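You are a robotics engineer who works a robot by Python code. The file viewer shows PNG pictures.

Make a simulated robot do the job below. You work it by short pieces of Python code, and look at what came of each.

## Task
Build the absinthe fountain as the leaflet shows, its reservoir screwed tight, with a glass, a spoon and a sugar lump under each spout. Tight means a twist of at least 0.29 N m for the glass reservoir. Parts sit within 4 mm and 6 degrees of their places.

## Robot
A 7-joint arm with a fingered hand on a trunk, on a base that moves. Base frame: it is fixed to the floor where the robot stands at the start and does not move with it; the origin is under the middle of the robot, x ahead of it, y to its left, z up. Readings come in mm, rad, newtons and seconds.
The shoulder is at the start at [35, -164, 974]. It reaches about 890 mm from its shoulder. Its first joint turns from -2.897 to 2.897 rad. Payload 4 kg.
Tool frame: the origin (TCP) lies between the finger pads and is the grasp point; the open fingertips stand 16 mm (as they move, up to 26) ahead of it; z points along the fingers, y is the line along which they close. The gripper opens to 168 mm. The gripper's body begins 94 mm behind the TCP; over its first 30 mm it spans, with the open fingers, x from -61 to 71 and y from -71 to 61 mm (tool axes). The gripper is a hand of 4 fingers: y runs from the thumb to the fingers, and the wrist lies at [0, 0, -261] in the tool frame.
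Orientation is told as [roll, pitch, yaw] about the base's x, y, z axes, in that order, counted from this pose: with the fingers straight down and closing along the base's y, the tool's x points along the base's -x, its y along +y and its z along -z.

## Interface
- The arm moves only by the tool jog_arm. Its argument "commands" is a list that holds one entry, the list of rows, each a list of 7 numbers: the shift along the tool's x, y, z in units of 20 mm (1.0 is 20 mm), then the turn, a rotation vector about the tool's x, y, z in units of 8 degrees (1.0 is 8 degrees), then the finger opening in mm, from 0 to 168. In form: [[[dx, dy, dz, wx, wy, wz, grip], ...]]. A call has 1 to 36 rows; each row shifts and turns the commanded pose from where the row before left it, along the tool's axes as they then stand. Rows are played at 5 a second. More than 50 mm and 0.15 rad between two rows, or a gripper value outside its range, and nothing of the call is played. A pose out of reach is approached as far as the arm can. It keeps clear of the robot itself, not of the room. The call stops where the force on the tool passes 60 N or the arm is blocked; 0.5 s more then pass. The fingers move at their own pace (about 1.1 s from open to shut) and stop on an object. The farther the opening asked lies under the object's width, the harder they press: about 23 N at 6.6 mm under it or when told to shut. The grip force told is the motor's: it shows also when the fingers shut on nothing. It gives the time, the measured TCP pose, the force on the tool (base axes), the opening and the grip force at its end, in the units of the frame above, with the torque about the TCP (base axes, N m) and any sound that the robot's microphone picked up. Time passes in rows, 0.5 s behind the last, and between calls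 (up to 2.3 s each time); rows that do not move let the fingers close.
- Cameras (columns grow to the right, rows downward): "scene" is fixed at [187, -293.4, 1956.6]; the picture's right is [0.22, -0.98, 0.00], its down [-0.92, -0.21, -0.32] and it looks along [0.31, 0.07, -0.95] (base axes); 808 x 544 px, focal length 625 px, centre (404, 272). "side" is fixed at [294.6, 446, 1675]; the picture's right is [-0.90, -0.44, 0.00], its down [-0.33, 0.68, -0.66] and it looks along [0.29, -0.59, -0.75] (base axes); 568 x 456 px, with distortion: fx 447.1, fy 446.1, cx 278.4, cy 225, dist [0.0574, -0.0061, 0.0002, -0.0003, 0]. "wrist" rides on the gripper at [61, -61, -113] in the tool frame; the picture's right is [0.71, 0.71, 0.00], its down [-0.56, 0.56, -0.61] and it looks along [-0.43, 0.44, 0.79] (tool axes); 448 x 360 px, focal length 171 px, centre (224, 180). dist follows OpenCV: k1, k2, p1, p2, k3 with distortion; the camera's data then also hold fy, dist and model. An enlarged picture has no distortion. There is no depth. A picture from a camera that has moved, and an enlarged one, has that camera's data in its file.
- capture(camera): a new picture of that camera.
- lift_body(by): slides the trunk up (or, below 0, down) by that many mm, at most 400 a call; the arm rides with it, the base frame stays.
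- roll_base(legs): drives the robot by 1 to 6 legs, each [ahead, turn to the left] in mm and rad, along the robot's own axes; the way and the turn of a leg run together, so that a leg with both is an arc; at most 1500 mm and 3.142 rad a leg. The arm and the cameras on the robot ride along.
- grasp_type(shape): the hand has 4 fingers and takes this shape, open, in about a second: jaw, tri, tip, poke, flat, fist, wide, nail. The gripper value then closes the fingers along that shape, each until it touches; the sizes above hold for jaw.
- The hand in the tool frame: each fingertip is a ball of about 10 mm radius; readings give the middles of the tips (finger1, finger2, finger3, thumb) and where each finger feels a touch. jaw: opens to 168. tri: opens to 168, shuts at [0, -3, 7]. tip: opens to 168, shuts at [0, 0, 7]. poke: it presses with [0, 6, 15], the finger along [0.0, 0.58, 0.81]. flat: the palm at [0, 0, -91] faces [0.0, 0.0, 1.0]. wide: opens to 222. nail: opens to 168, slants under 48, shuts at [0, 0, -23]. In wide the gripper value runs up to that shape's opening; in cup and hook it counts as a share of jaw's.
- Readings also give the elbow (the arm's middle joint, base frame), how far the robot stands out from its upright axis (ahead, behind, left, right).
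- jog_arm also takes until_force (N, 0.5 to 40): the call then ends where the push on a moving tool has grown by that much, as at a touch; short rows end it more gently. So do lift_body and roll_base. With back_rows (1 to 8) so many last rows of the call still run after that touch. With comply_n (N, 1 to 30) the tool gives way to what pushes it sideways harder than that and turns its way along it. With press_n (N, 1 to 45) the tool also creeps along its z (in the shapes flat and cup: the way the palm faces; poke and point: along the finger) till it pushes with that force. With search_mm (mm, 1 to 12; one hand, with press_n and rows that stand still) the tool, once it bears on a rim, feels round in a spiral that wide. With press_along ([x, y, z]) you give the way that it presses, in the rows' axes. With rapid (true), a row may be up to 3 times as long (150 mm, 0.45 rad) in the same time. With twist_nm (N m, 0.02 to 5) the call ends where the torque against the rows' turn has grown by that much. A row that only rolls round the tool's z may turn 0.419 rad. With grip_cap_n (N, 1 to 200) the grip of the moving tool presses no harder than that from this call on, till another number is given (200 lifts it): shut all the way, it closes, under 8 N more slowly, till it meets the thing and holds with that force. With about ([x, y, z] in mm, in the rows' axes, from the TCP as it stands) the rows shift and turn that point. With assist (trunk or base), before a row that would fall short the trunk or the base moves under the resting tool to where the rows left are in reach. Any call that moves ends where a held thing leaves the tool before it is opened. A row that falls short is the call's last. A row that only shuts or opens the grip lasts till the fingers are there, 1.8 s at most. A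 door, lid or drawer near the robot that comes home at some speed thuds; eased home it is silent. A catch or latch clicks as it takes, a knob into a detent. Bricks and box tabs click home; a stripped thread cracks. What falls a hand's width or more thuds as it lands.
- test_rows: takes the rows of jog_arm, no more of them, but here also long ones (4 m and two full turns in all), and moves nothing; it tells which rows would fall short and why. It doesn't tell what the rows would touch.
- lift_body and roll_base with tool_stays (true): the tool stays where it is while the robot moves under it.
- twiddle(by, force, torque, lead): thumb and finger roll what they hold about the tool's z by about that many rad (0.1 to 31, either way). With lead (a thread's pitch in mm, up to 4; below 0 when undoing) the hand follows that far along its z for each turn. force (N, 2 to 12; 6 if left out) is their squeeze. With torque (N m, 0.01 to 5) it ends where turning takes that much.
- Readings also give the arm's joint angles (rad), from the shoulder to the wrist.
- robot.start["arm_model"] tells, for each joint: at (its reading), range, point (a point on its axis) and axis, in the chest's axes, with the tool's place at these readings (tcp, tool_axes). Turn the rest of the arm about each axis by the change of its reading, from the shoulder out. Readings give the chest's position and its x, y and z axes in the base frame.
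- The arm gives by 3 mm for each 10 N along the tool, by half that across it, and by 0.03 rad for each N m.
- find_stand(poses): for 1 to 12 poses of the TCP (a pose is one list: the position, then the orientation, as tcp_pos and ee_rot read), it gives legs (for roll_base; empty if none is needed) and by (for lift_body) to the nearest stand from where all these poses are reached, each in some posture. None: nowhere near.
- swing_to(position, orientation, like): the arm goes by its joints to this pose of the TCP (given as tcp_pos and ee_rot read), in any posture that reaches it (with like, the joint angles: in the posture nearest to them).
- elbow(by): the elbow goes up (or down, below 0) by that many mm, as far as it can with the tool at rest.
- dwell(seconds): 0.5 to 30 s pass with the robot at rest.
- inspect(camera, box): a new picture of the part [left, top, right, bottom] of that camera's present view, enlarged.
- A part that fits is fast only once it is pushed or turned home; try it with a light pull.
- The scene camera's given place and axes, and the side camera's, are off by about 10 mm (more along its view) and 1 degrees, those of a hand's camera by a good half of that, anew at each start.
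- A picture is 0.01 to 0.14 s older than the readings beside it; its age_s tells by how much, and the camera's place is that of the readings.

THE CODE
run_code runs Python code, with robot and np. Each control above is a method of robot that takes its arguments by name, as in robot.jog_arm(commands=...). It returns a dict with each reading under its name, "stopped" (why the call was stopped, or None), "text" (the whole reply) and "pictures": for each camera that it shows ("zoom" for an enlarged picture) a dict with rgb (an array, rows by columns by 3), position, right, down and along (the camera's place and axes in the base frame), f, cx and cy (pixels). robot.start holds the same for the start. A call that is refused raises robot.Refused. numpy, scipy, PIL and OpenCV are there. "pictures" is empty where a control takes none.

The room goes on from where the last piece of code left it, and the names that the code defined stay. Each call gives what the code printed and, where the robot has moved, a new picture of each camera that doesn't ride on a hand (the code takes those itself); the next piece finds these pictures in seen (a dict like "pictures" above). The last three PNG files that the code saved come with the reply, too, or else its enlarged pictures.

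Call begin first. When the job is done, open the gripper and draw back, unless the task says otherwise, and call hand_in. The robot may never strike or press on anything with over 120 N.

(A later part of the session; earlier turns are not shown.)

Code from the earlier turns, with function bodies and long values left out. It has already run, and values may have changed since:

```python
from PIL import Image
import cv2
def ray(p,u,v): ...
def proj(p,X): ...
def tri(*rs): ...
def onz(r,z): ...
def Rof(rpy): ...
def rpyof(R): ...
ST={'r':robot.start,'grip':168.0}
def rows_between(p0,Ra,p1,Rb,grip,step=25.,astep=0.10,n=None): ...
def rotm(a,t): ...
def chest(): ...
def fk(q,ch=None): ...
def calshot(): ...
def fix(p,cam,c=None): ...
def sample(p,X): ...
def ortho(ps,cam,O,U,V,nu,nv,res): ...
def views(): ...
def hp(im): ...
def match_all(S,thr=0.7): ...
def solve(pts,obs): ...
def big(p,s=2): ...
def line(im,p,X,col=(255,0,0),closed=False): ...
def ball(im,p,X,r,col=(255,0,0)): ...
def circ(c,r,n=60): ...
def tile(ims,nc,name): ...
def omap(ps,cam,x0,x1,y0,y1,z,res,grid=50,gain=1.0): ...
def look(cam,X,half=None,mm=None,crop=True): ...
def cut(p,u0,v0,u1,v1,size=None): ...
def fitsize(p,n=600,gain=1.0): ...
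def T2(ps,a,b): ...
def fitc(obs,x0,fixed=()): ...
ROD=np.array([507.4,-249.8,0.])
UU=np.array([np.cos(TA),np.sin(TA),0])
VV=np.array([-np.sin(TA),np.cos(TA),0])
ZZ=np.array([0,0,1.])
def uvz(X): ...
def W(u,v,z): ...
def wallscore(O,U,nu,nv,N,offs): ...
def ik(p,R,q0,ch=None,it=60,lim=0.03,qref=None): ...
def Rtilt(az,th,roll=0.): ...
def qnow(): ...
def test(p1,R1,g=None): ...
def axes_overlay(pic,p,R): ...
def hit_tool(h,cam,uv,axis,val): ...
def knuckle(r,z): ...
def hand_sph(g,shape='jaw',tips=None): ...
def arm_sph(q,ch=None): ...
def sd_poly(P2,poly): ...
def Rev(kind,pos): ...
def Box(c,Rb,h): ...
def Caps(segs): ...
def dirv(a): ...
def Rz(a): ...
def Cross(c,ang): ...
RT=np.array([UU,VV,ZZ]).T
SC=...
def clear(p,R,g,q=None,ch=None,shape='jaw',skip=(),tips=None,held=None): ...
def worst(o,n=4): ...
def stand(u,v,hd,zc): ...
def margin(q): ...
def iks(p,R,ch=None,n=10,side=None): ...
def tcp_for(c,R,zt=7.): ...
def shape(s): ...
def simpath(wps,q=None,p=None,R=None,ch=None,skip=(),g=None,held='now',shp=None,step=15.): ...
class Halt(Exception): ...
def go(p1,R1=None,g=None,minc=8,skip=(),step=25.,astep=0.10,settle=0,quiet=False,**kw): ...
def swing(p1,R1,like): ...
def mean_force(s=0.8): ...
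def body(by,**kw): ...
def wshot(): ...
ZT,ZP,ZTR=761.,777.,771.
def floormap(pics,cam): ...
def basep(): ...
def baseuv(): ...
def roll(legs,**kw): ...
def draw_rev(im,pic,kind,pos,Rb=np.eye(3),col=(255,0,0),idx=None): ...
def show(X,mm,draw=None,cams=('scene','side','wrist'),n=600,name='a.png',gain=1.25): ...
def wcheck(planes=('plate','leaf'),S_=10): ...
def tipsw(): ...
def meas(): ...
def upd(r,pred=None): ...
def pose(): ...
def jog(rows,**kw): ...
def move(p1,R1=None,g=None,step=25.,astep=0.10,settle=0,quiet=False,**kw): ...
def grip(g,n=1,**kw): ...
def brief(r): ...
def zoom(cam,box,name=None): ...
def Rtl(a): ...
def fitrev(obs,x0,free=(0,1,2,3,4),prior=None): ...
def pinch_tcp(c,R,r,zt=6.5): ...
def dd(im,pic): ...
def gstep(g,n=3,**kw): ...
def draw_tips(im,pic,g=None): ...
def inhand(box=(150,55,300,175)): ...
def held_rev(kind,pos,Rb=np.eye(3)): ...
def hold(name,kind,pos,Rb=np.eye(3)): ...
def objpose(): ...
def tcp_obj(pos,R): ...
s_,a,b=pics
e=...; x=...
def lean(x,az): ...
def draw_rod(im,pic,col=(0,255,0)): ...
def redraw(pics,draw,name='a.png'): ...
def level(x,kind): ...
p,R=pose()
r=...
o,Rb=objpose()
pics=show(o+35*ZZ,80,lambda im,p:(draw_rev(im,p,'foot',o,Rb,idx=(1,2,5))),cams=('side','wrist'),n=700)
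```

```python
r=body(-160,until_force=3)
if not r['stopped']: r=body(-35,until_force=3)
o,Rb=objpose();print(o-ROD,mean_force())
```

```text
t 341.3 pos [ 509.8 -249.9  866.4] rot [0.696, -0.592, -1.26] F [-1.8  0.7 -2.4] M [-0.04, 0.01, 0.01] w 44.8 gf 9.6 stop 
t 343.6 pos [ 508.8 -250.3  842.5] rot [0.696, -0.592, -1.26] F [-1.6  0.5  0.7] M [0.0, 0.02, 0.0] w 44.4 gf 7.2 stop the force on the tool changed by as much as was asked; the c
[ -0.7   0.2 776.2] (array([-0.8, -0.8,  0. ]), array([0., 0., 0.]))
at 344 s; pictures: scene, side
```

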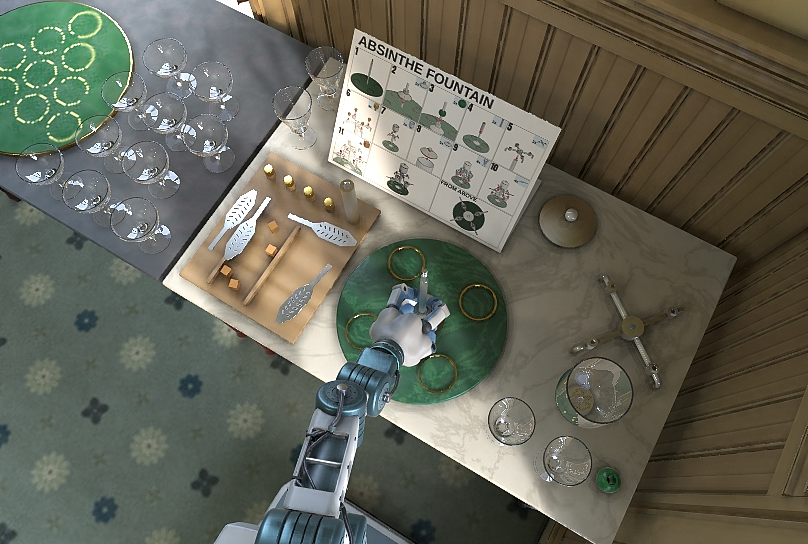

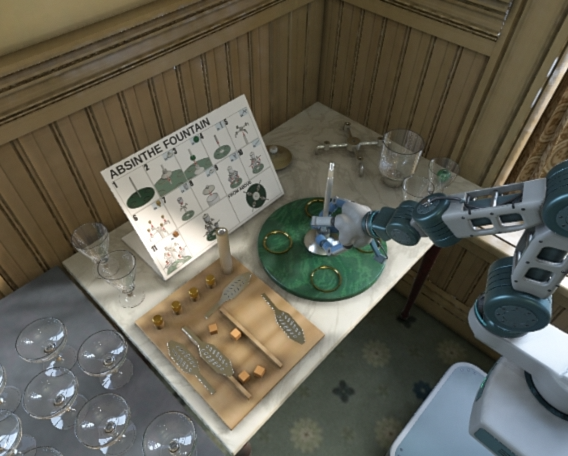

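```python
r=grip(66,2);brief(r)
ST['held']=None;SC['foot']=Rev('foot',ROD+776.5*ZZ)
p,R=pose()
go(p+40*ZZ-dirv(-15)*5,R,skip=('foot',),step=8,until_force=3)
body(190)
p,R=pose()
go(p-dirv(-15)*70+40*ZZ,R)
BALL=np.array([287,-639.7,ZT])
for u in(-657,-580,-500):
  for zc in(1000,1100):
    ch=stand(u,-79,-18,zc)
    for az in(-18,-28,-38):
        for th in(38,45):
            R=Rtilt(az,th,45);pp=pinch_tcp(BALL+18*ZZ,R,42);qs=iks(pp,R,ch,8)
            if qs: print(u,zc,az,th,qs[0].round(2).tolist(),worst(clear(pp,R,76,qs[0],ch,skip=('ball','table')),3))
```

```text
t 345.9 pos [ 508.9 -250.2  842.3] rot [0.696, -0.592, -1.26] F [-0.6  0.5 -0.2] M [-0.04, -0.02, 0.04] w 67.2 gf 0.1 stop 
t 347.9 pos [ 504.  -249.2  881.9] rot [0.696, -0.592, -1.26] F [ 0.1 -0.9  0.1] M [0.01, 0.0, 0.0] w 67.2 gf 0.0 stop 
    q [-0.04, -0.34, -0.21, 2.41, 0.26, 0.08, -0.61] clear [(16.6, 'rod', 'tip0'), (39.5, 'plate', 'tip0'), (55.6, 'table', 'tip0')]
t 350.6 pos [ 504.1 -248.5 1065. ] rot [0.696, -0.592, -1.26] F [-0.6  1.1 -0.9] M [-0.03, -0.01, 0.01] w 67.2 gf 0.1 stop 
t 352.1 pos [ 436.2 -230.9 1104.7] rot [0.696, -0.592, -1.26] F [ 0.4 -0.6 -0.4] M [0.0, 0.02, -0.01] w 67.2 gf 0.0 stop 
    q [-0.11, -0.38, -0.59, 2.54, 0.37, 0.34, -0.63] clear [(27.6, 'rod', 'tip0'), (207.6, 'foot', 'tip0'), (209.9, 'g1', 'knuckle3')]
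-657 1000 -18 38 [1.57, -1.03, 0.66, 1.71, -0.32, 0.17, -1.17] [(10.4, 'wallR', 'j6'), (14.5, 'g2', 'prox1'), (20.6, 'res', 'tip1')]
-657 1000 -18 45 [1.93, -1.4, 0.81, 1.52, -0.36, 0.1, -1.14] [(10.0, 'g2', 'prox1'), (10.3, 'wallR', 'j6'), (24.6, 'res', 'tip1')]
-657 1000 -28 38 [1.84, -1.42, 0.76, 1.52, -0.15, 0.21, -0.95] [(6.5, 'g2', 'palm'), (12.3, 'wallR', 'knuckle2'), (18.1, 'res', 'knuckle1')]
-657 1000 -28 45 [2.0, -1.56, 0.8, 1.52, -0.18, 0.05, -0.96] [(9.3, 'g2', 'palm'), (14.4, 'wallR', 'knuckle2'), (25.4, 'res', 'knuckle1')]
-657 1000 -38 38 [1.95, -1.61, 0.81, 1.43, 0.01, 0.24, -0.78] [(-2.2, 'g2', 'palm'), (9.6, 'wallR', 'knuckle2'), (18.6, 'res', 'knuckle1')]
-657 1000 -38 45 [1.82, -1.49, 0.7, 1.71, 0.01, -0.05, -0.78] [(-1.4, 'g2', 'palm'), (13.7, 'wallR', 'knuckle2'), (23.1, 'res', 'knuckle1')]
-657 1100 -18 38 [1.73, -1.23, 0.99, 1.51, -0.3, 0.04, -1.18] [(10.5, 'wallR', 'j6'), (14.5, 'g2', 'prox1'), (20.6, 'res', 'tip1')]
-657 1100 -18 45 [1.73, -1.18, 0.99, 1.62, -0.38, -0.16, -1.26] [(10.0, 'g2', 'prox1'), (11.4, 'wallR', 'j6'), (24.6, 'res', 'tip1')]
-657 1100 -28 38 [1.69, -1.26, 0.94, 1.61, -0.16, -0.06, -1.0] [(6.5, 'g2', 'palm'), (12.3, 'wallR', 'knuckle2'), (18.1, 'res', 'knuckle1')]
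-657 1100 -28 45 [0.55, 0.46, 0.83, 2.1, -0.59, -0.33, -1.66] [(9.3, 'g2', 'palm'), (14.4, 'wallR', 'knuckle2'), (25.4, 'res', 'knuckle1')]
-657 1100 -38 38 [1.73, -1.39, 0.95, 1.59, 0.0, -0.06, -0.78] [(-2.2, 'g2', 'palm'), (9.6, 'wallR', 'knuckle2'), (18.6, 'res', 'knuckle1')]
-657 1100 -38 45 [1.49, -1.1, 0.87, 1.9, -0.03, -0.41, -0.82] [(-1.4, 'g2', 'palm'), (13.7, 'wallR', 'knuckle2'), (23.1, 'res', 'knuckle1')]
-580 1000 -18 38 [1.7, -1.08, 0.53, 1.95, -0.37, 0.09, -1.27] [(11.3, 'wallR', 'j6'), (14.5, 'g2', 'prox1'), (20.6, 'res', 'tip1')]
-580 1000 -18 45 [2.09, -1.46, 0.69, 1.74, -0.43, 0.02, -1.25] [(10.0, 'g2', 'prox1'), (11.4, 'wallR', 'j6'), (24.6, 'res', 'tip1')]
-580 1000 -28 38 [0.19, 1.11, 0.46, 2.12, -0.6, 0.2, -1.68] [(6.5, 'g2', 'palm'), (12.3, 'wallR', 'knuckle2'), (18.1, 'res', 'knuckle1')]
-580 1000 -28 45 [1.92, -1.38, 0.57, 1.96, -0.26, -0.14, -1.09] [(9.3, 'g2', 'palm'), (14.4, 'wallR', 'knuckle2'), (25.4, 'res', 'knuckle1')]
-580 1000 -38 38 [-0.2, 1.5, 0.55, 1.93, -0.54, 0.2, -1.5] [(-2.2, 'g2', 'palm'), (9.6, 'wallR', 'knuckle2'), (18.6, 'res', 'knuckle1')]
-580 1000 -38 45 [2.09, -1.67, 0.62, 1.85, -0.05, -0.12, -0.84] [(-1.4, 'g2', 'palm'), (13.7, 'wallR', 'knuckle2'), (23.1, 'res', 'knuckle1')]
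-580 1100 -18 38 [1.78, -1.18, 0.85, 1.83, -0.36, -0.11, -1.33] [(11.9, 'wallR', 'j6'), (14.5, 'g2', 'prox1'), (20.6, 'res', 'tip1')]
-580 1100 -18 45 [-0.1, 1.56, 0.99, 1.72, -0.8, 0.22, -1.97] [(10.0, 'g2', 'prox1'), (16.7, 'wallR', 'knuckle2'), (24.6, 'res', 'tip1')]
-580 1100 -28 38 [1.91, -1.4, 0.86, 1.79, -0.2, -0.15, -1.08] [(6.5, 'g2', 'palm'), (12.3, 'wallR', 'knuckle2'), (18.1, 'res', 'knuckle1')]
-580 1100 -28 45 [-0.29, 1.71, 0.99, 1.71, -0.74, 0.1, -1.82] [(9.3, 'g2', 'palm'), (14.4, 'wallR', 'knuckle2'), (25.4, 'res', 'knuckle1')]
-580 1100 -38 38 [1.42, -0.91, 0.71, 2.16, -0.11, -0.39, -0.95] [(-2.2, 'g2', 'palm'), (9.6, 'wallR', 'knuckle2'), (18.6, 'res', 'knuckle1')]
-580 1100 -38 45 [1.77, -1.34, 0.82, 2.03, -0.07, -0.49, -0.88] [(-1.4, 'g2', 'palm'), (13.7, 'wallR', 'knuckle2'), (23.1, 'res', 'knuckle1')]
-500 1000 -18 38 [2.23, -1.52, 0.58, 1.86, -0.42, 0.15, -1.31] [(11.7, 'wallR', 'j6'), (14.5, 'g2', 'prox1'), (20.6, 'res', 'tip1')]
-500 1000 -18 45 [2.24, -1.46, 0.59, 1.95, -0.52, -0.02, -1.4] [(10.0, 'g2', 'prox1'), (13.0, 'wallR', 'j6'), (24.6, 'res', 'tip1')]
-500 1000 -28 38 [2.0, -1.36, 0.44, 2.11, -0.28, -0.01, -1.16] [(6.5, 'g2', 'palm'), (12.3, 'wallR', 'knuckle2'), (18.1, 'res', 'knuckle1')]
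-500 1000 -28 45 [2.06, -1.37, 0.47, 2.17, -0.36, -0.2, -1.24] [(9.3, 'g2', 'palm'), (14.4, 'wallR', 'knuckle2'), (25.4, 'res', 'knuckle1')]
-500 1000 -38 38 [1.76, -1.19, 0.31, 2.31, -0.13, -0.13, -0.97] [(-2.2, 'g2', 'palm'), (9.6, 'wallR', 'knuckle2'), (18.6, 'res', 'knuckle1')]
-500 1000 -38 45 [2.25, -1.7, 0.51, 2.07, -0.15, -0.21, -0.96] [(-1.4, 'g2', 'palm'), (13.7, 'wallR', 'knuckle2'), (23.1, 'res', 'knuckle1')]
-500 1100 -18 38 [2.17, -1.46, 0.85, 1.85, -0.41, -0.09, -1.42] [(13.0, 'wallR', 'j6'), (14.5, 'g2', 'prox1'), (20.6, 'res', 'tip1')]
-500 1100 -18 45 [0.11, 1.57, 0.91, 1.96, -0.82, 0.27, -2.24] [(10.0, 'g2', 'prox1'), (16.7, 'wallR', 'knuckle2'), (24.6, 'res', 'tip1')]
-500 1100 -28 38 [2.06, -1.43, 0.78, 2.0, -0.28, -0.24, -1.22] [(6.5, 'g2', 'palm'), (12.3, 'wallR', 'knuckle2'), (18.1, 'res', 'knuckle1')]
-500 1100 -28 45 [0.28, 1.39, 0.84, 2.22, -0.78, 0.01, -2.24] [(9.3, 'g2', 'palm'), (14.4, 'wallR', 'knuckle2'), (25.4, 'res', 'knuckle1')]
-500 1100 -38 38 [1.81, -1.26, 0.7, 2.21, -0.14, -0.42, -1.0] [(-2.2, 'g2', 'palm'), (9.6, 'wallR', 'knuckle2'), (18.6, 'res', 'knuckle1')]
-500 1100 -38 45 [-0.09, 1.74, 0.87, 2.07, -0.75, -0.05, -2.02] [(-1.4, 'g2', 'palm'), (13.7, 'wallR', 'knuckle2'), (23.1, 'res', 'knuckle1')]
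at 352 s; pictures: scene, side
```

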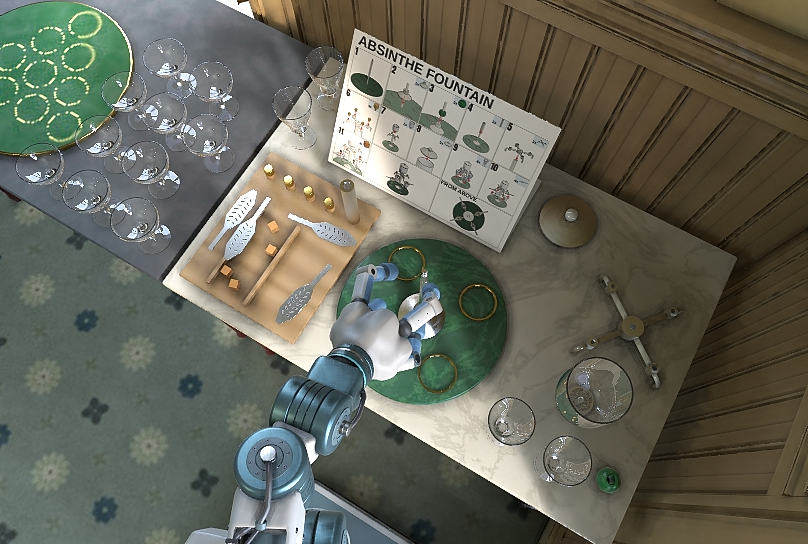

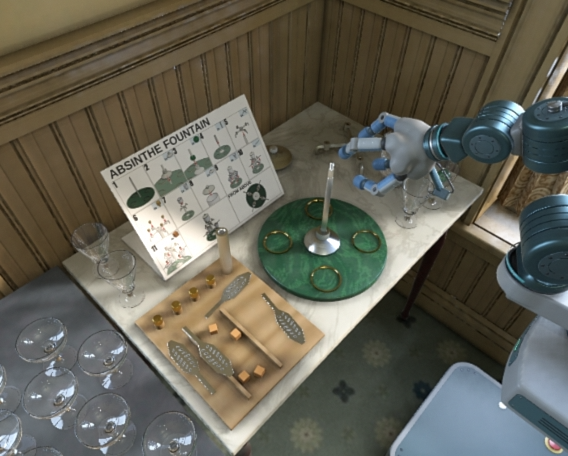

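```python
R=Rtilt(-25,45,45)
WS=[]
for X,Rr in[(W(-130,-200,1120),Rtilt(-35,40,45)),(W(-150,-300,1100),Rtilt(-45,40,0)),(W(-250,-330,1100),Rtilt(-55,35,-10))]:
    try:
        go(X,Rr,g=76,settle=1);WS.append([robot.capture(camera='wrist')['pictures']['wrist'],zoom('wrist',[0,0,224,180]),zoom('wrist',[224,0,448,180]),zoom('wrist',[112,0,336,180])])
    except Halt as e: print(e)
tile([big(w[0],1.4)['rgb'] for w in WS],3,'a.png')
```

```text
t 354.3 pos [ 323.  -401.2 1120.6] rot [0.536, -0.469, -1.523] F [ 0.6 -0.2  0.3] M [-0.03, -0.03, 0.02] w 75.5 gf 0.0 stop 
    q [0.32, -0.31, -0.7, 2.42, 0.24, 0.73, -0.72] clear [(79.9, 'rod', 'tip1'), (188.0, 'g1', 'tip3'), (207.6, 'g2', 'tip3')]
t 356.2 pos [ 273.4 -490.3 1099.8] rot [-0.001, -0.697, -0.788] F [-0.4  0.4  0. ] M [-0.01, 0.01, 0.04] w 75.5 gf 0.0 stop 
    q [0.58, -0.35, -0.61, 2.45, 0.19, 0.62, -1.49] clear [(156.4, 'wallR', 'knuckle3'), (167.6, 'g2', 'tip0'), (169.2, 'g1', 'tip0')]
t 357.9 pos [ 169.1 -488.1 1100.3] rot [-0.119, -0.606, -0.744] F [ 0.4 -0.4 -0.9] M [0.0, 0.02, 0.02] w 75.5 gf 0.1 stop 
    q [0.68, -0.35, -0.88, 2.54, 0.28, 0.87, -1.7] clear [(130.3, 'wallR', 'knuckle3'), (170.4, 'g2', 'tip0'), (174.3, 'g1', 'tip0')]
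at 358 s; pictures: scene, side, a.png
```

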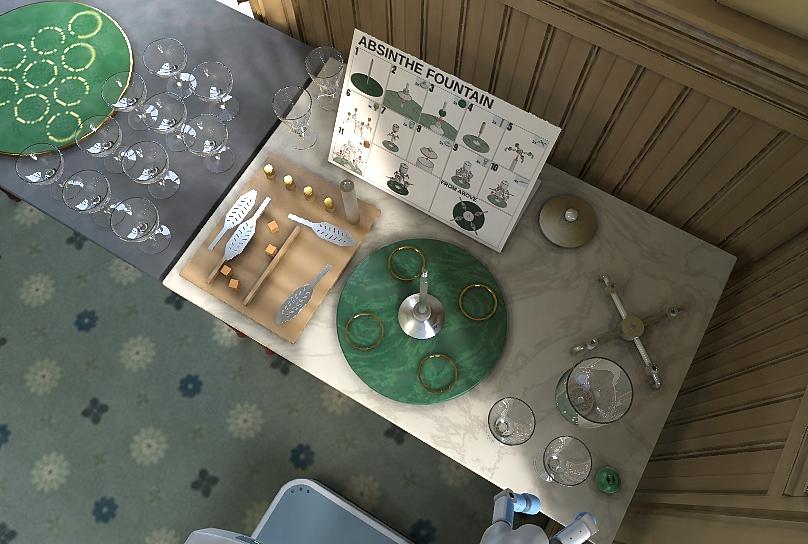

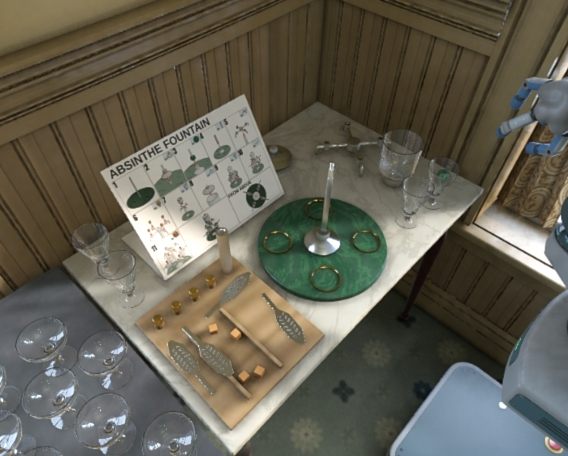

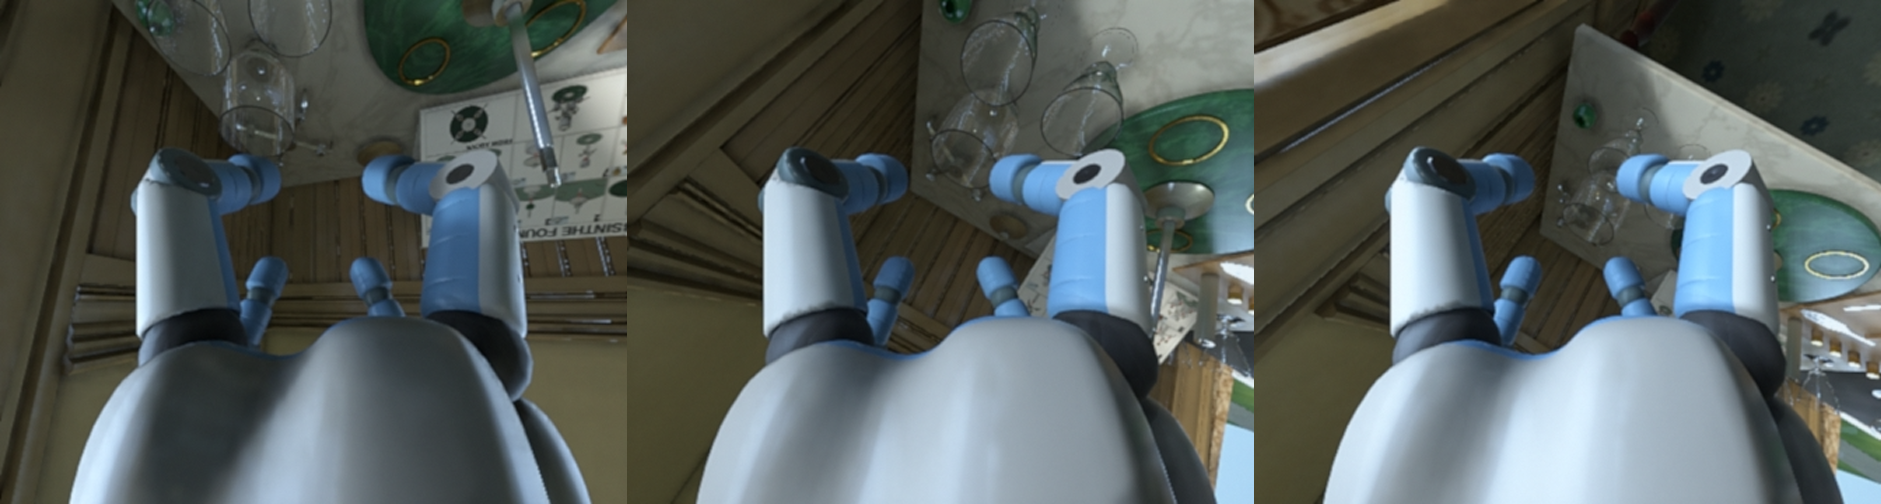

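```python
pd=[zoom('side',[400,0,568,140]),zoom('side',[400,120,568,260]),zoom('side',[400,220,568,360])];ps=[zoom('scene',[600,400,808,544])]
def wallmap(pics,cam,v):
    im,_=ortho(pics,cam,W(100,v,1200),-UU,-ZZ,500,600,1.0);im=np.clip(im*1.6,0,255).astype(np.uint8)
    for u in range(100,-401,-50):
        cv2.line(im,(100-u,0),(100-u,14),(0,255,255),1);cv2.putText(im,str(u),(102-u,24),0,0.35,(255,255,0),1)
    for z in range(1200,600,-100): cv2.putText(im,str(z),(2,1200-z+4),0,0.35,(255,255,0),1)
    return im
tile([wallmap(p_,c,v) for v in(-549,-528) for p_,c in((pd,'side'),(ps,'scene'),(WS[2][1:],'wrist'))],3,'a.png')
```

```text
at 358 s; pictures: a.png
```

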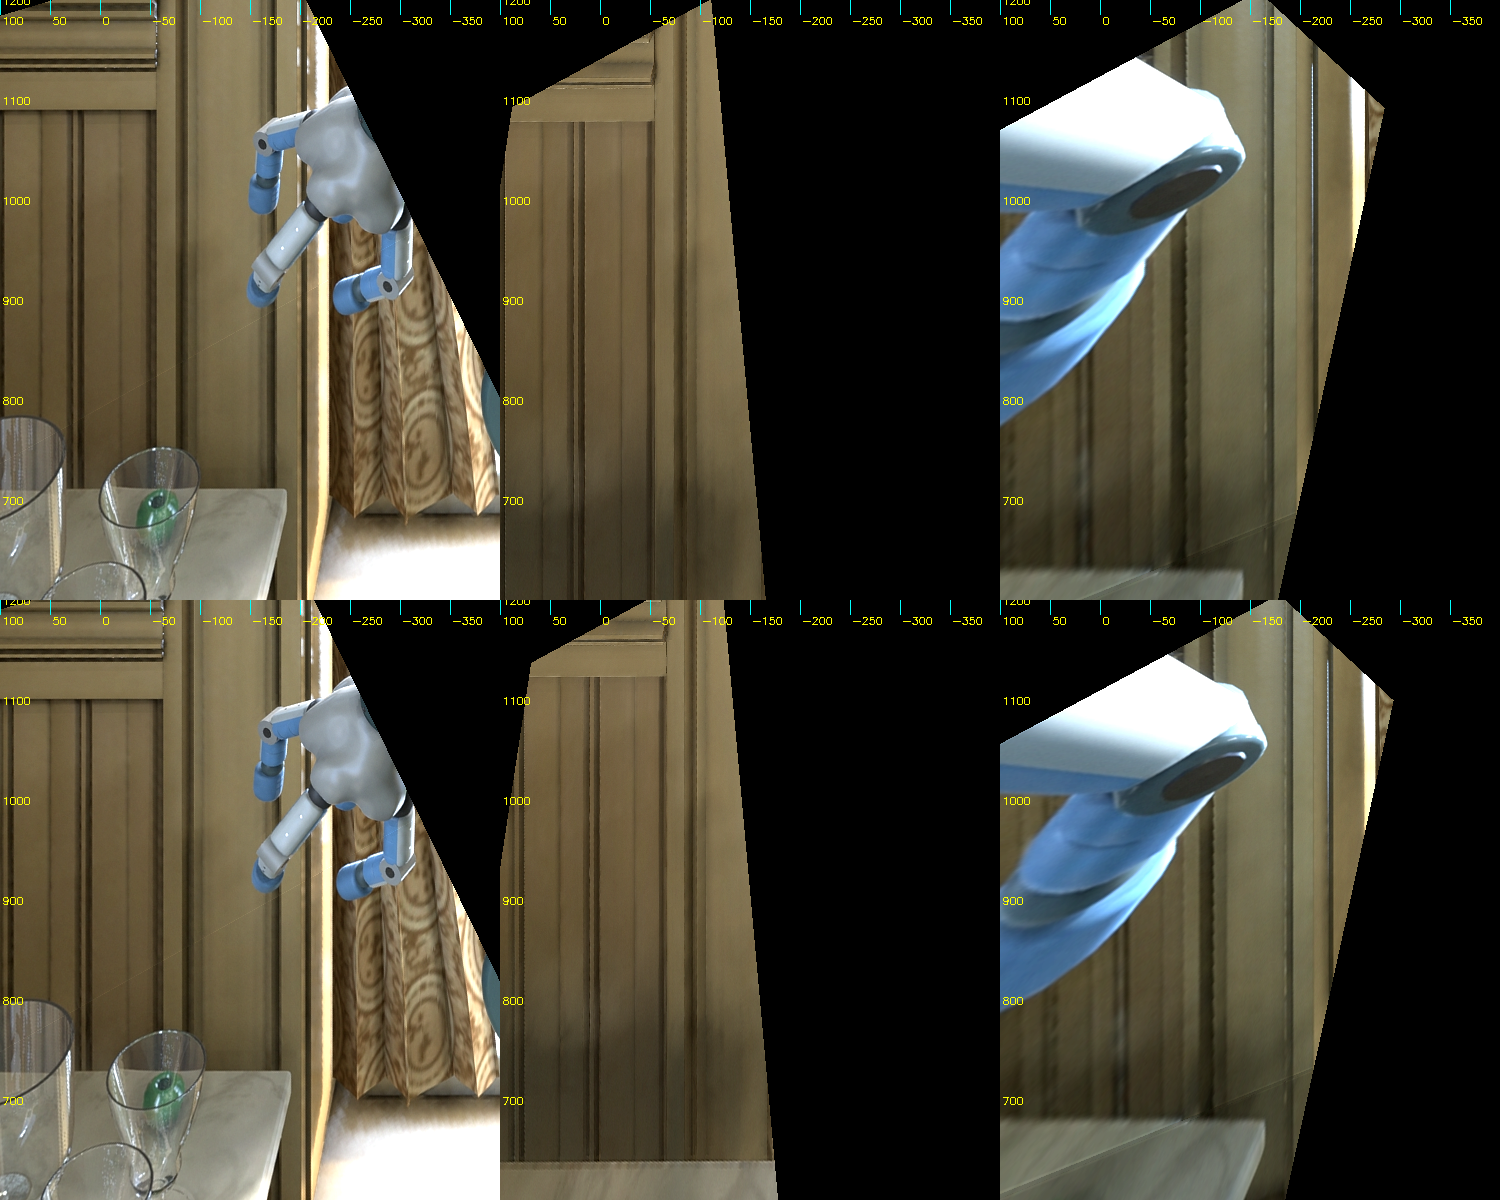

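```python
SC['wallR']=Box(W(0,-533-500,1000),RT,[3000,500,2000]);SC['rail']=Box(W(200,-520-50,1180),RT,[260,50,70])
pics=show(BALL+17*ZZ,35,lambda im,p:draw_rev(im,p,'ball',BALL),cams=('scene',),name=None)
R=Rtilt(-18,42,45)
PB=pinch_tcp(BALL+18*ZZ,R,41.5)
wps=[(PB+230*ZZ-VV*12,R),(PB+60*ZZ-VV*10,R),(PB+38*ZZ,R),(PB,R)]
q,e,mn=simpath(wps,skip=('ball',),g=76);print(q.round(2).tolist(),e,worst(mn,5))
go(PB+300*ZZ+VV*40,Rtilt(-30,40,30))
go(*wps[0])
go(*wps[1],step=15)
go(*wps[2],step=8,settle=1,minc=3)
pics=show(BALL+25*ZZ,55,lambda im,p:(draw_rev(im,p,'ball',BALL,idx=(3,5)),draw_tips(im,p)),cams=('side','wrist'),n=700)
```

```text
[1.05, -0.26, 0.86, 1.99, -0.51, -0.24, -1.56] 7.301869790888799e-05 [(4.3, 'table', 'tip3'), (7.9, 'rail', 'knuckle2'), (9.6, 'g2', 'knuckle0'), (12.1, 'wallR', 'j6'), (22.9, 'res', 'tip1')]
t 360.0 pos [ 315.4 -607.1 1102.8] rot [0.392, -0.594, -1.169] F [-0.1  0.3 -0.8] M [-0.02, -0.02, -0.03] w 75.5 gf 0.0 stop 
    q [0.9, -0.29, -0.07, 2.01, -0.29, 0.52, -1.22] clear [(69.3, 'rail', 'knuckle2'), (72.4, 'wallR', 'knuckle3'), (160.7, 'res', 'tip0')]
t 361.4 pos [ 300.4 -656.6 1033.8] rot [0.57, -0.49, -1.247] F [-0.5  0.4  0.5] M [-0.01, -0.02, 0.01] w 75.5 gf 0.0 stop 
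    q [1.04, -0.22, 0.24, 1.93, -0.56, 0.36, -1.24] clear [(8.0, 'rail', 'knuckle2'), (12.2, 'wallR', 'j6'), (111.2, 'g2', 'tip0')]
t 364.2 pos [ 300.4 -655.   864.5] rot [0.57, -0.49, -1.247] F [0.  0.4 0.9] M [-0.02, -0.01, 0.06] w 75.5 gf 0.0 stop 
    q [1.04, -0.22, 0.66, 2.03, -0.52, -0.09, -1.5] clear [(10.9, 'g2', 'knuckle0'), (12.2, 'wallR', 'j6'), (15.2, 'rail', 'knuckle2')]
t 365.5 pos [ 303.7 -645.3  841.6] rot [0.57, -0.49, -1.247] F [ 0.2 -1.2 -0.3] M [0.02, -0.02, 0.03] w 75.5 gf 0.0 stop 
    q [1.03, -0.22, 0.73, 2.04, -0.51, -0.16, -1.53] clear [(9.6, 'g2', 'knuckle0'), (17.9, 'wallR', 'j5'), (18.3, 'ball', 'tip0')]
at 365 s; pictures: scene, side, a.png
```

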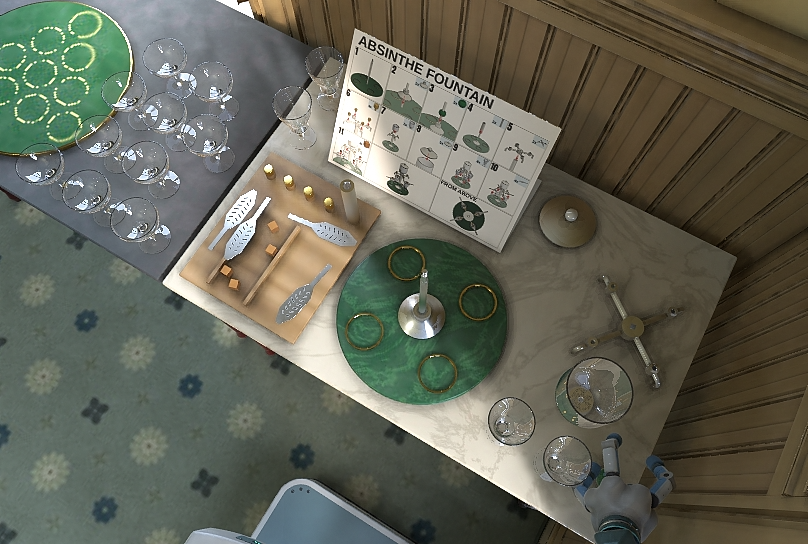

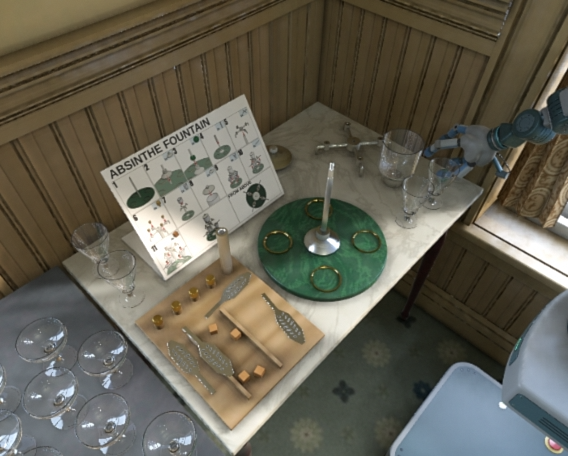

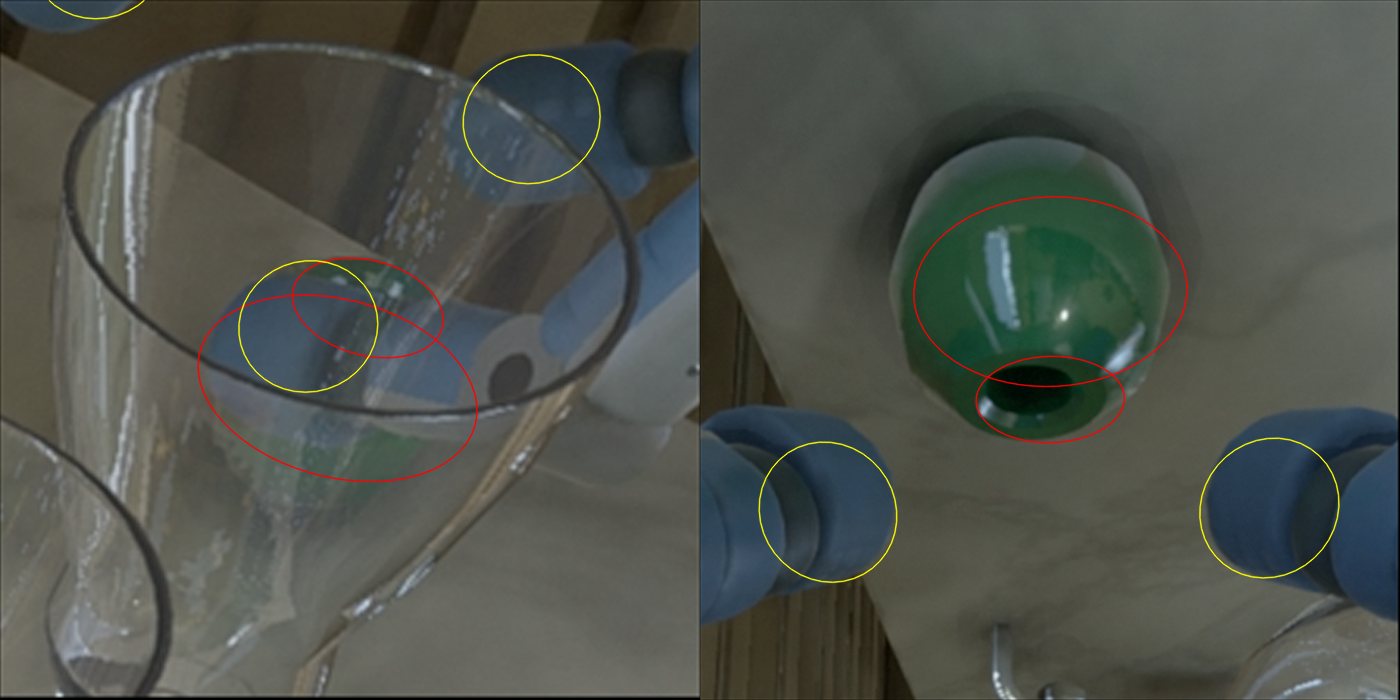

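```python
BALL2=BALL-VV*3.2-UU*0.5
PB=pinch_tcp(BALL2+18*ZZ,R,41.5)
go(PB+36*ZZ,R,step=3,minc=3,quiet=True)
r=go(PB,R,step=4,skip=('ball','table'),until_force=2,settle=1);print(r.get('touch'))
pics=show(BALL+25*ZZ,50,lambda im,p:(draw_rev(im,p,'ball',BALL2,idx=(3,5)),draw_tips(im,p)),cams=('wrist',),n=700)
```

```text
t 368.4 pos [ 302.3 -648.   803.1] rot [0.57, -0.49, -1.247] F [-0.8 -0.2  0. ] M [0.01, -0.01, 0.01] w 75.5 gf 0.0 stop 
    q [1.03, -0.22, 0.86, 1.98, -0.52, -0.23, -1.58] clear [(13.5, 'wallR', 'j5'), (14.1, 'g2', 'prox1'), (25.9, 'res', 'tip1')]
None
at 368 s; pictures: scene, side, a.png
```

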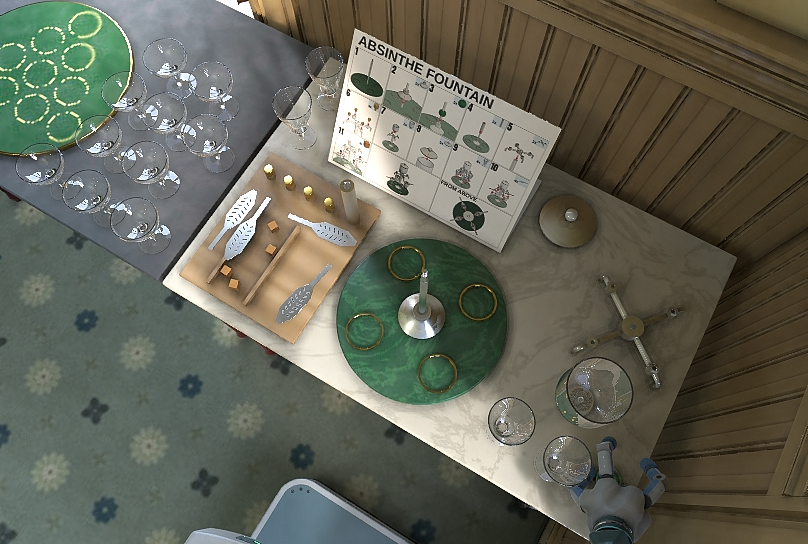

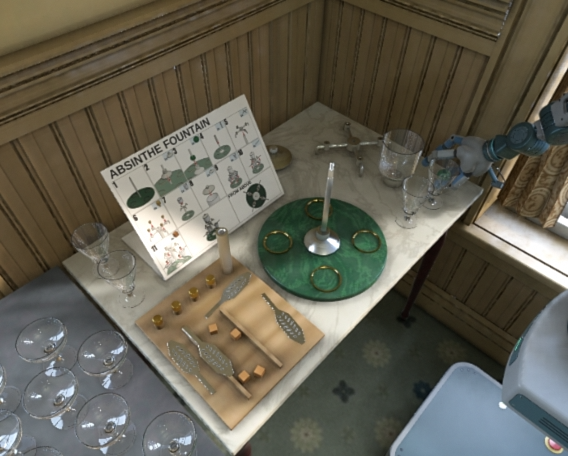

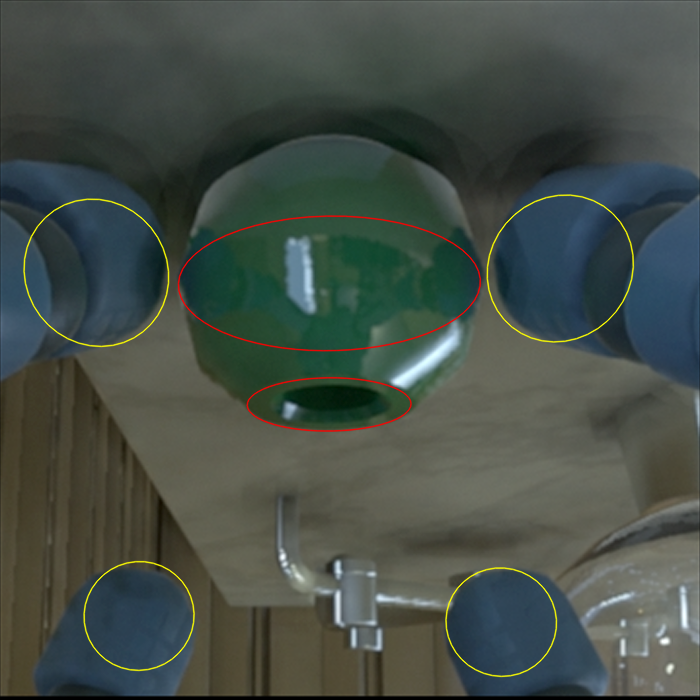

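```python
gstep(67,grip_cap_n=23);gstep(62);gstep(58)
print(tipsw()-BALL2)
A0=inhand()
p,R=pose();r=move(p+12*ZZ,R,step=3,settle=3);print(r.get('touch'),r['fingertips'])
A1=inhand()
Image.fromarray(np.hstack([big(A0)['rgb'],big(A1)['rgb']])).save('a.png')
```

```text
67 w 64.6 gf 1.1 F [0.8, 0.2, -0.5] tips [[41.0, -0.4, 6.9], [0.3, 38.1, 6.7], [-38.8, -0.4, 6.2], [-0.2, -41.5, 5.8]] touch [[37.3, -6.6, 7.2], None, None, [4.5, -36.1, 6.5]]
62 w 63.0 gf 2.8 F [-0.2, 0.5, 1.1] tips [[41.0, -0.4, 6.9], [-0.5, 38.7, 5.6], [-38.8, -0.4, 6.2], [0.3, -41.7, 7.4]] touch [[36.3, -7.2, 7.0], None, None, [4.7, -35.7, 7.7]]
58 w 61.4 gf 11.4 F [-0.2, 0.3, -0.1] tips [[40.0, -0.4, 6.5], [-0.5, 32.6, 4.7], [-33.5, 0.3, 5.2], [0.2, -41.3, 5.7]] touch [[35.9, -6.4, 7.6], None, None, [5.0, -36.4, 8.2]]
[[  9.5  26.5  17.9]
 [ 43.5   9.9  54.1]
 [ 29.9 -34.2  54. ]
 [ -9.2 -27.4  18. ]]
t 374.4 pos [ 302.6 -647.7  814.8] rot [0.57, -0.49, -1.247] F [ 0.9 -0.5  0.1] M [-0.02, -0.02, 0.0] w 60.7 gf 10.4 stop 
[[34.9, -6.3, 6.8], None, None, [5.4, -35.3, 7.6]] [[38.6, 0.5, 6.1], [0.7, 28.0, 2.9], [-27.9, -0.2, 2.8], [-0.6, -39.4, 6.4]]
at 374 s; pictures: scene, side, a.png
```

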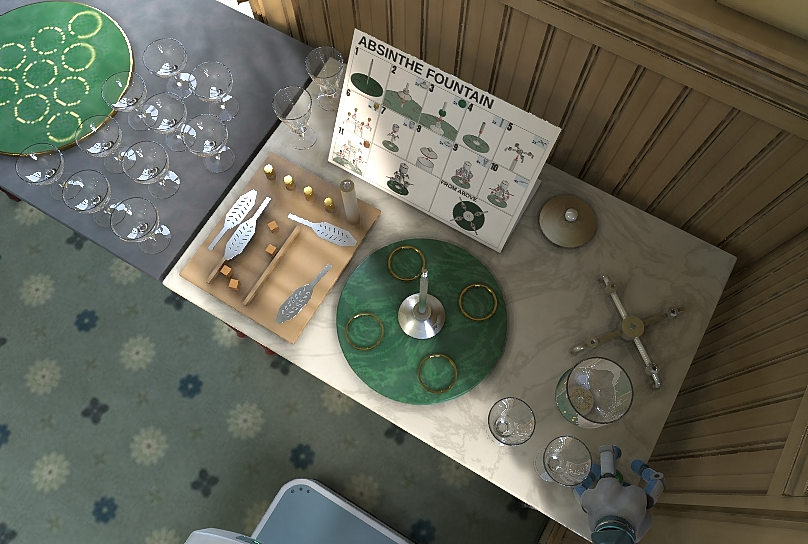

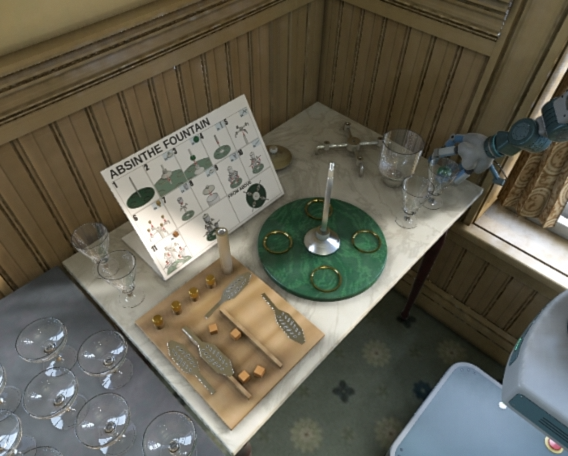

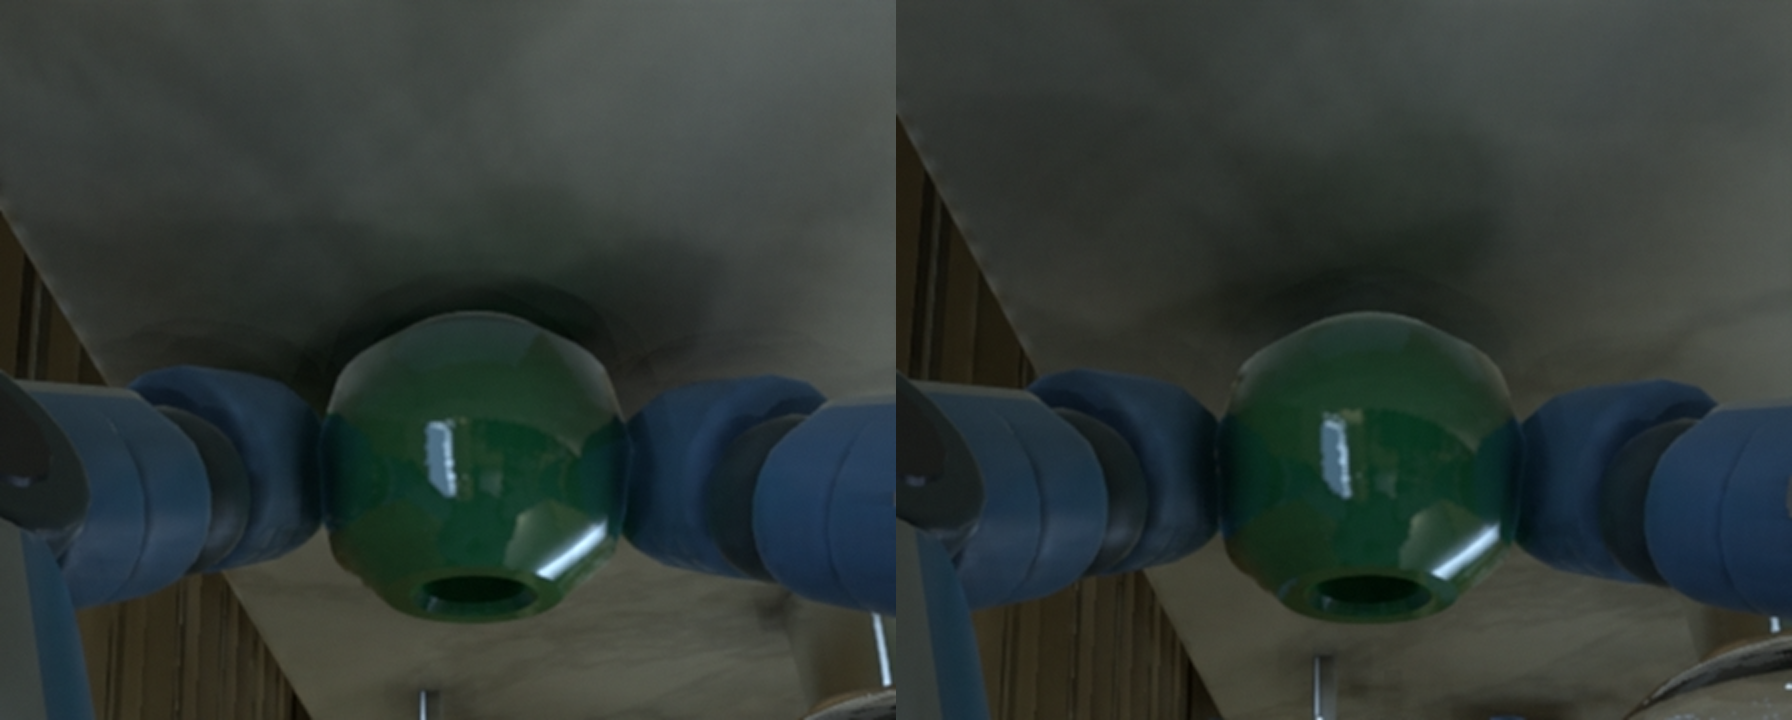

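```python
hold('ball','ball',BALL2+12*ZZ+UU*1)
p,R=pose()
go(p+45*ZZ-VV*7,R,step=10,skip=('table',),quiet=True)
go(p+200*ZZ-VV*7,R,step=15,quiet=True)
go(p+300*ZZ+VV*120,R,step=20)
R=Rtilt(-15,42,45)
go(tcp_obj(ROD+1100*ZZ-VV*80,R),R,step=20)
go(tcp_obj(ROD+1064*ZZ,R),R,step=12,settle=2,minc=5)
o,Rb=objpose();print(ST['r']['fingertips'])
pics=show(o+10*ZZ,42,lambda im,p:(draw_rev(im,p,'ball',o,Rb,idx=(3,5)),draw_rod(im,p)))
```

```text
t 381.1 pos [ 338.7 -534.4 1113.6] rot [0.57, -0.493, -1.251] F [-0.4  0.6 -1.3] M [0.0, -0.02, 0.0] w 58.7 gf 1.4 stop 
    q [0.88, -0.32, -0.19, 2.11, -0.42, 0.52, -1.0] clear [(25.8, 'wallR', 'j6'), (27.1, 'rail', 'knuckle2'), (103.4, 'g2', 'tip0')]
t 384.4 pos [ 499.2 -330.6 1141.7] rot [0.566, -0.498, -1.198] F [-0.5 -0.4 -0.2] M [0.02, -0.01, -0.01] w 57.8 gf 4.0 stop 
    q [0.26, -0.42, -0.17, 1.99, 0.1, 0.59, -0.76] clear [(72.1, 'rod', 'tip0'), (149.3, 'rail', 'knuckle2'), (151.6, 'wallR', 'j6')]
t 387.0 pos [ 523.8 -253.8 1106. ] rot [0.566, -0.491, -1.187] F [-0.1  0.7 -0.5] M [0.02, -0.03, 0.01] w 59.0 gf 3.3 stop 
    q [0.12, -0.51, -0.11, 2.06, 0.25, 0.48, -0.65] clear [(14.9, 'rod', 'held'), (237.5, 'foot', 'held'), (247.5, 'g1', 'tip3')]
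[[38.9, -0.6, 7.0], [0.1, 34.6, 5.7], [-35.4, -0.1, 5.5], [0.3, -40.4, 5.6]]
at 387 s; pictures: scene, side, a.png
```

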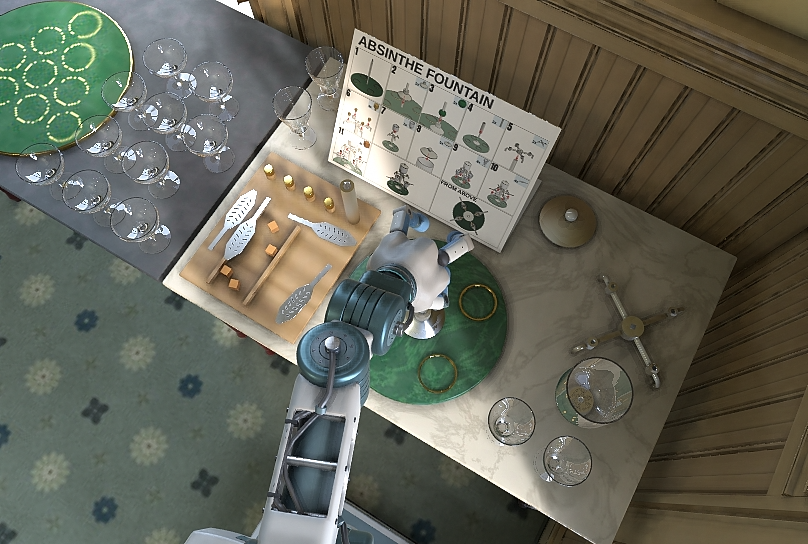

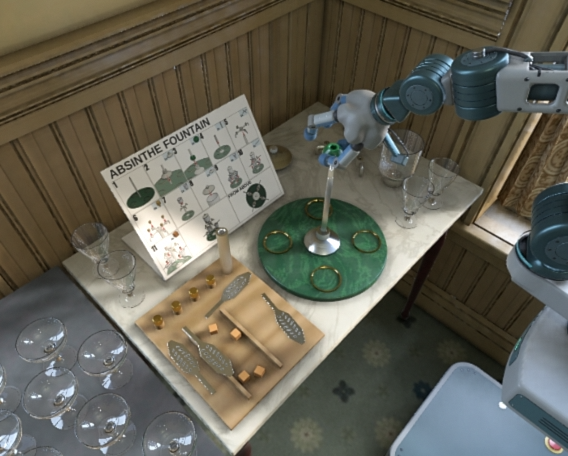

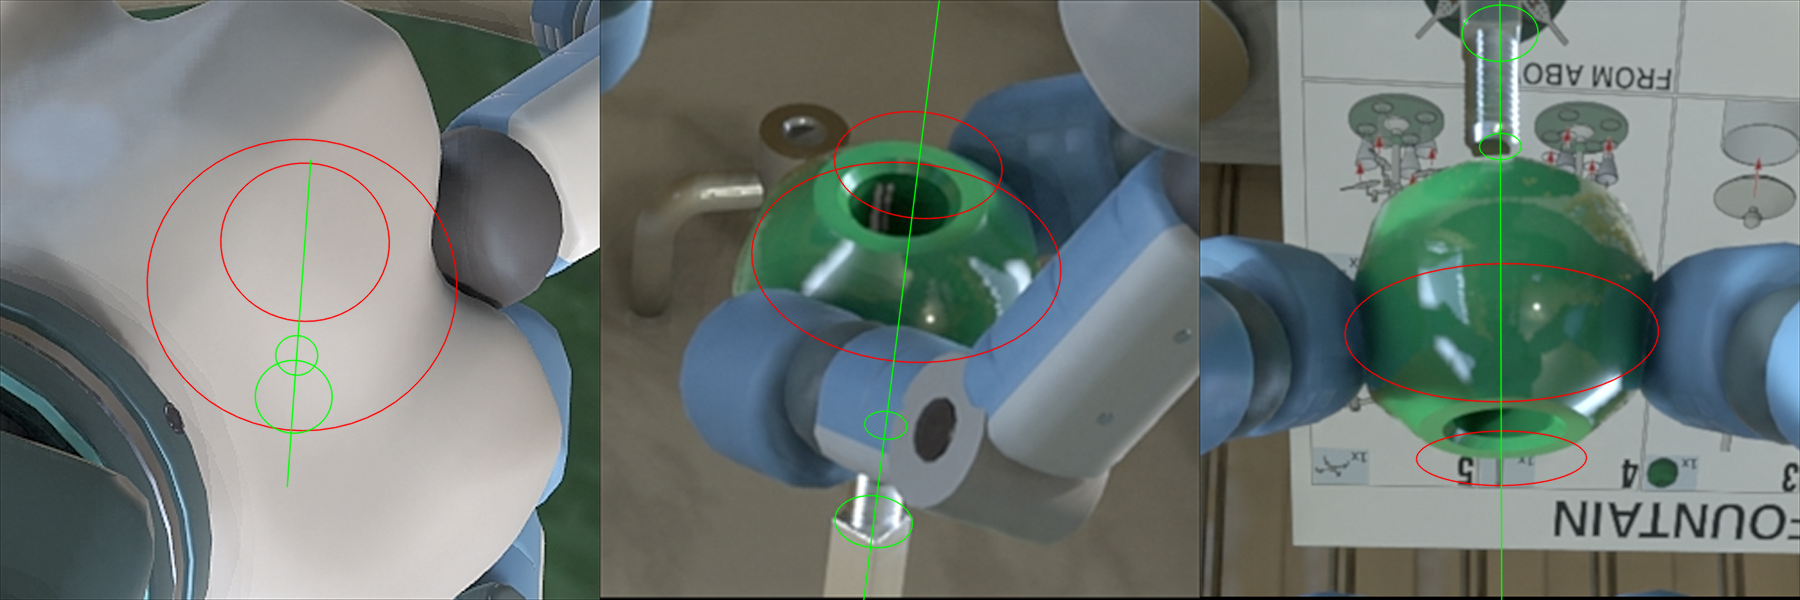

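```python
gstep(50,4,grip_cap_n=9)
pics=show(o+10*ZZ,42,None,cams=('side','wrist'),n=800)
```

```text
50 w 55.0 gf 8.6 F [0.6, 0.8, -0.9] tips [[37.5, 0.6, 6.8], [-0.7, 23.3, 2.1], [-24.9, 0.4, 3.0], [-0.5, -37.2, 6.7]] touch [[34.3, -6.0, 8.2], None, None, [5.2, -33.7, 8.3]]
at 388 s; pictures: scene, side, a.png
```

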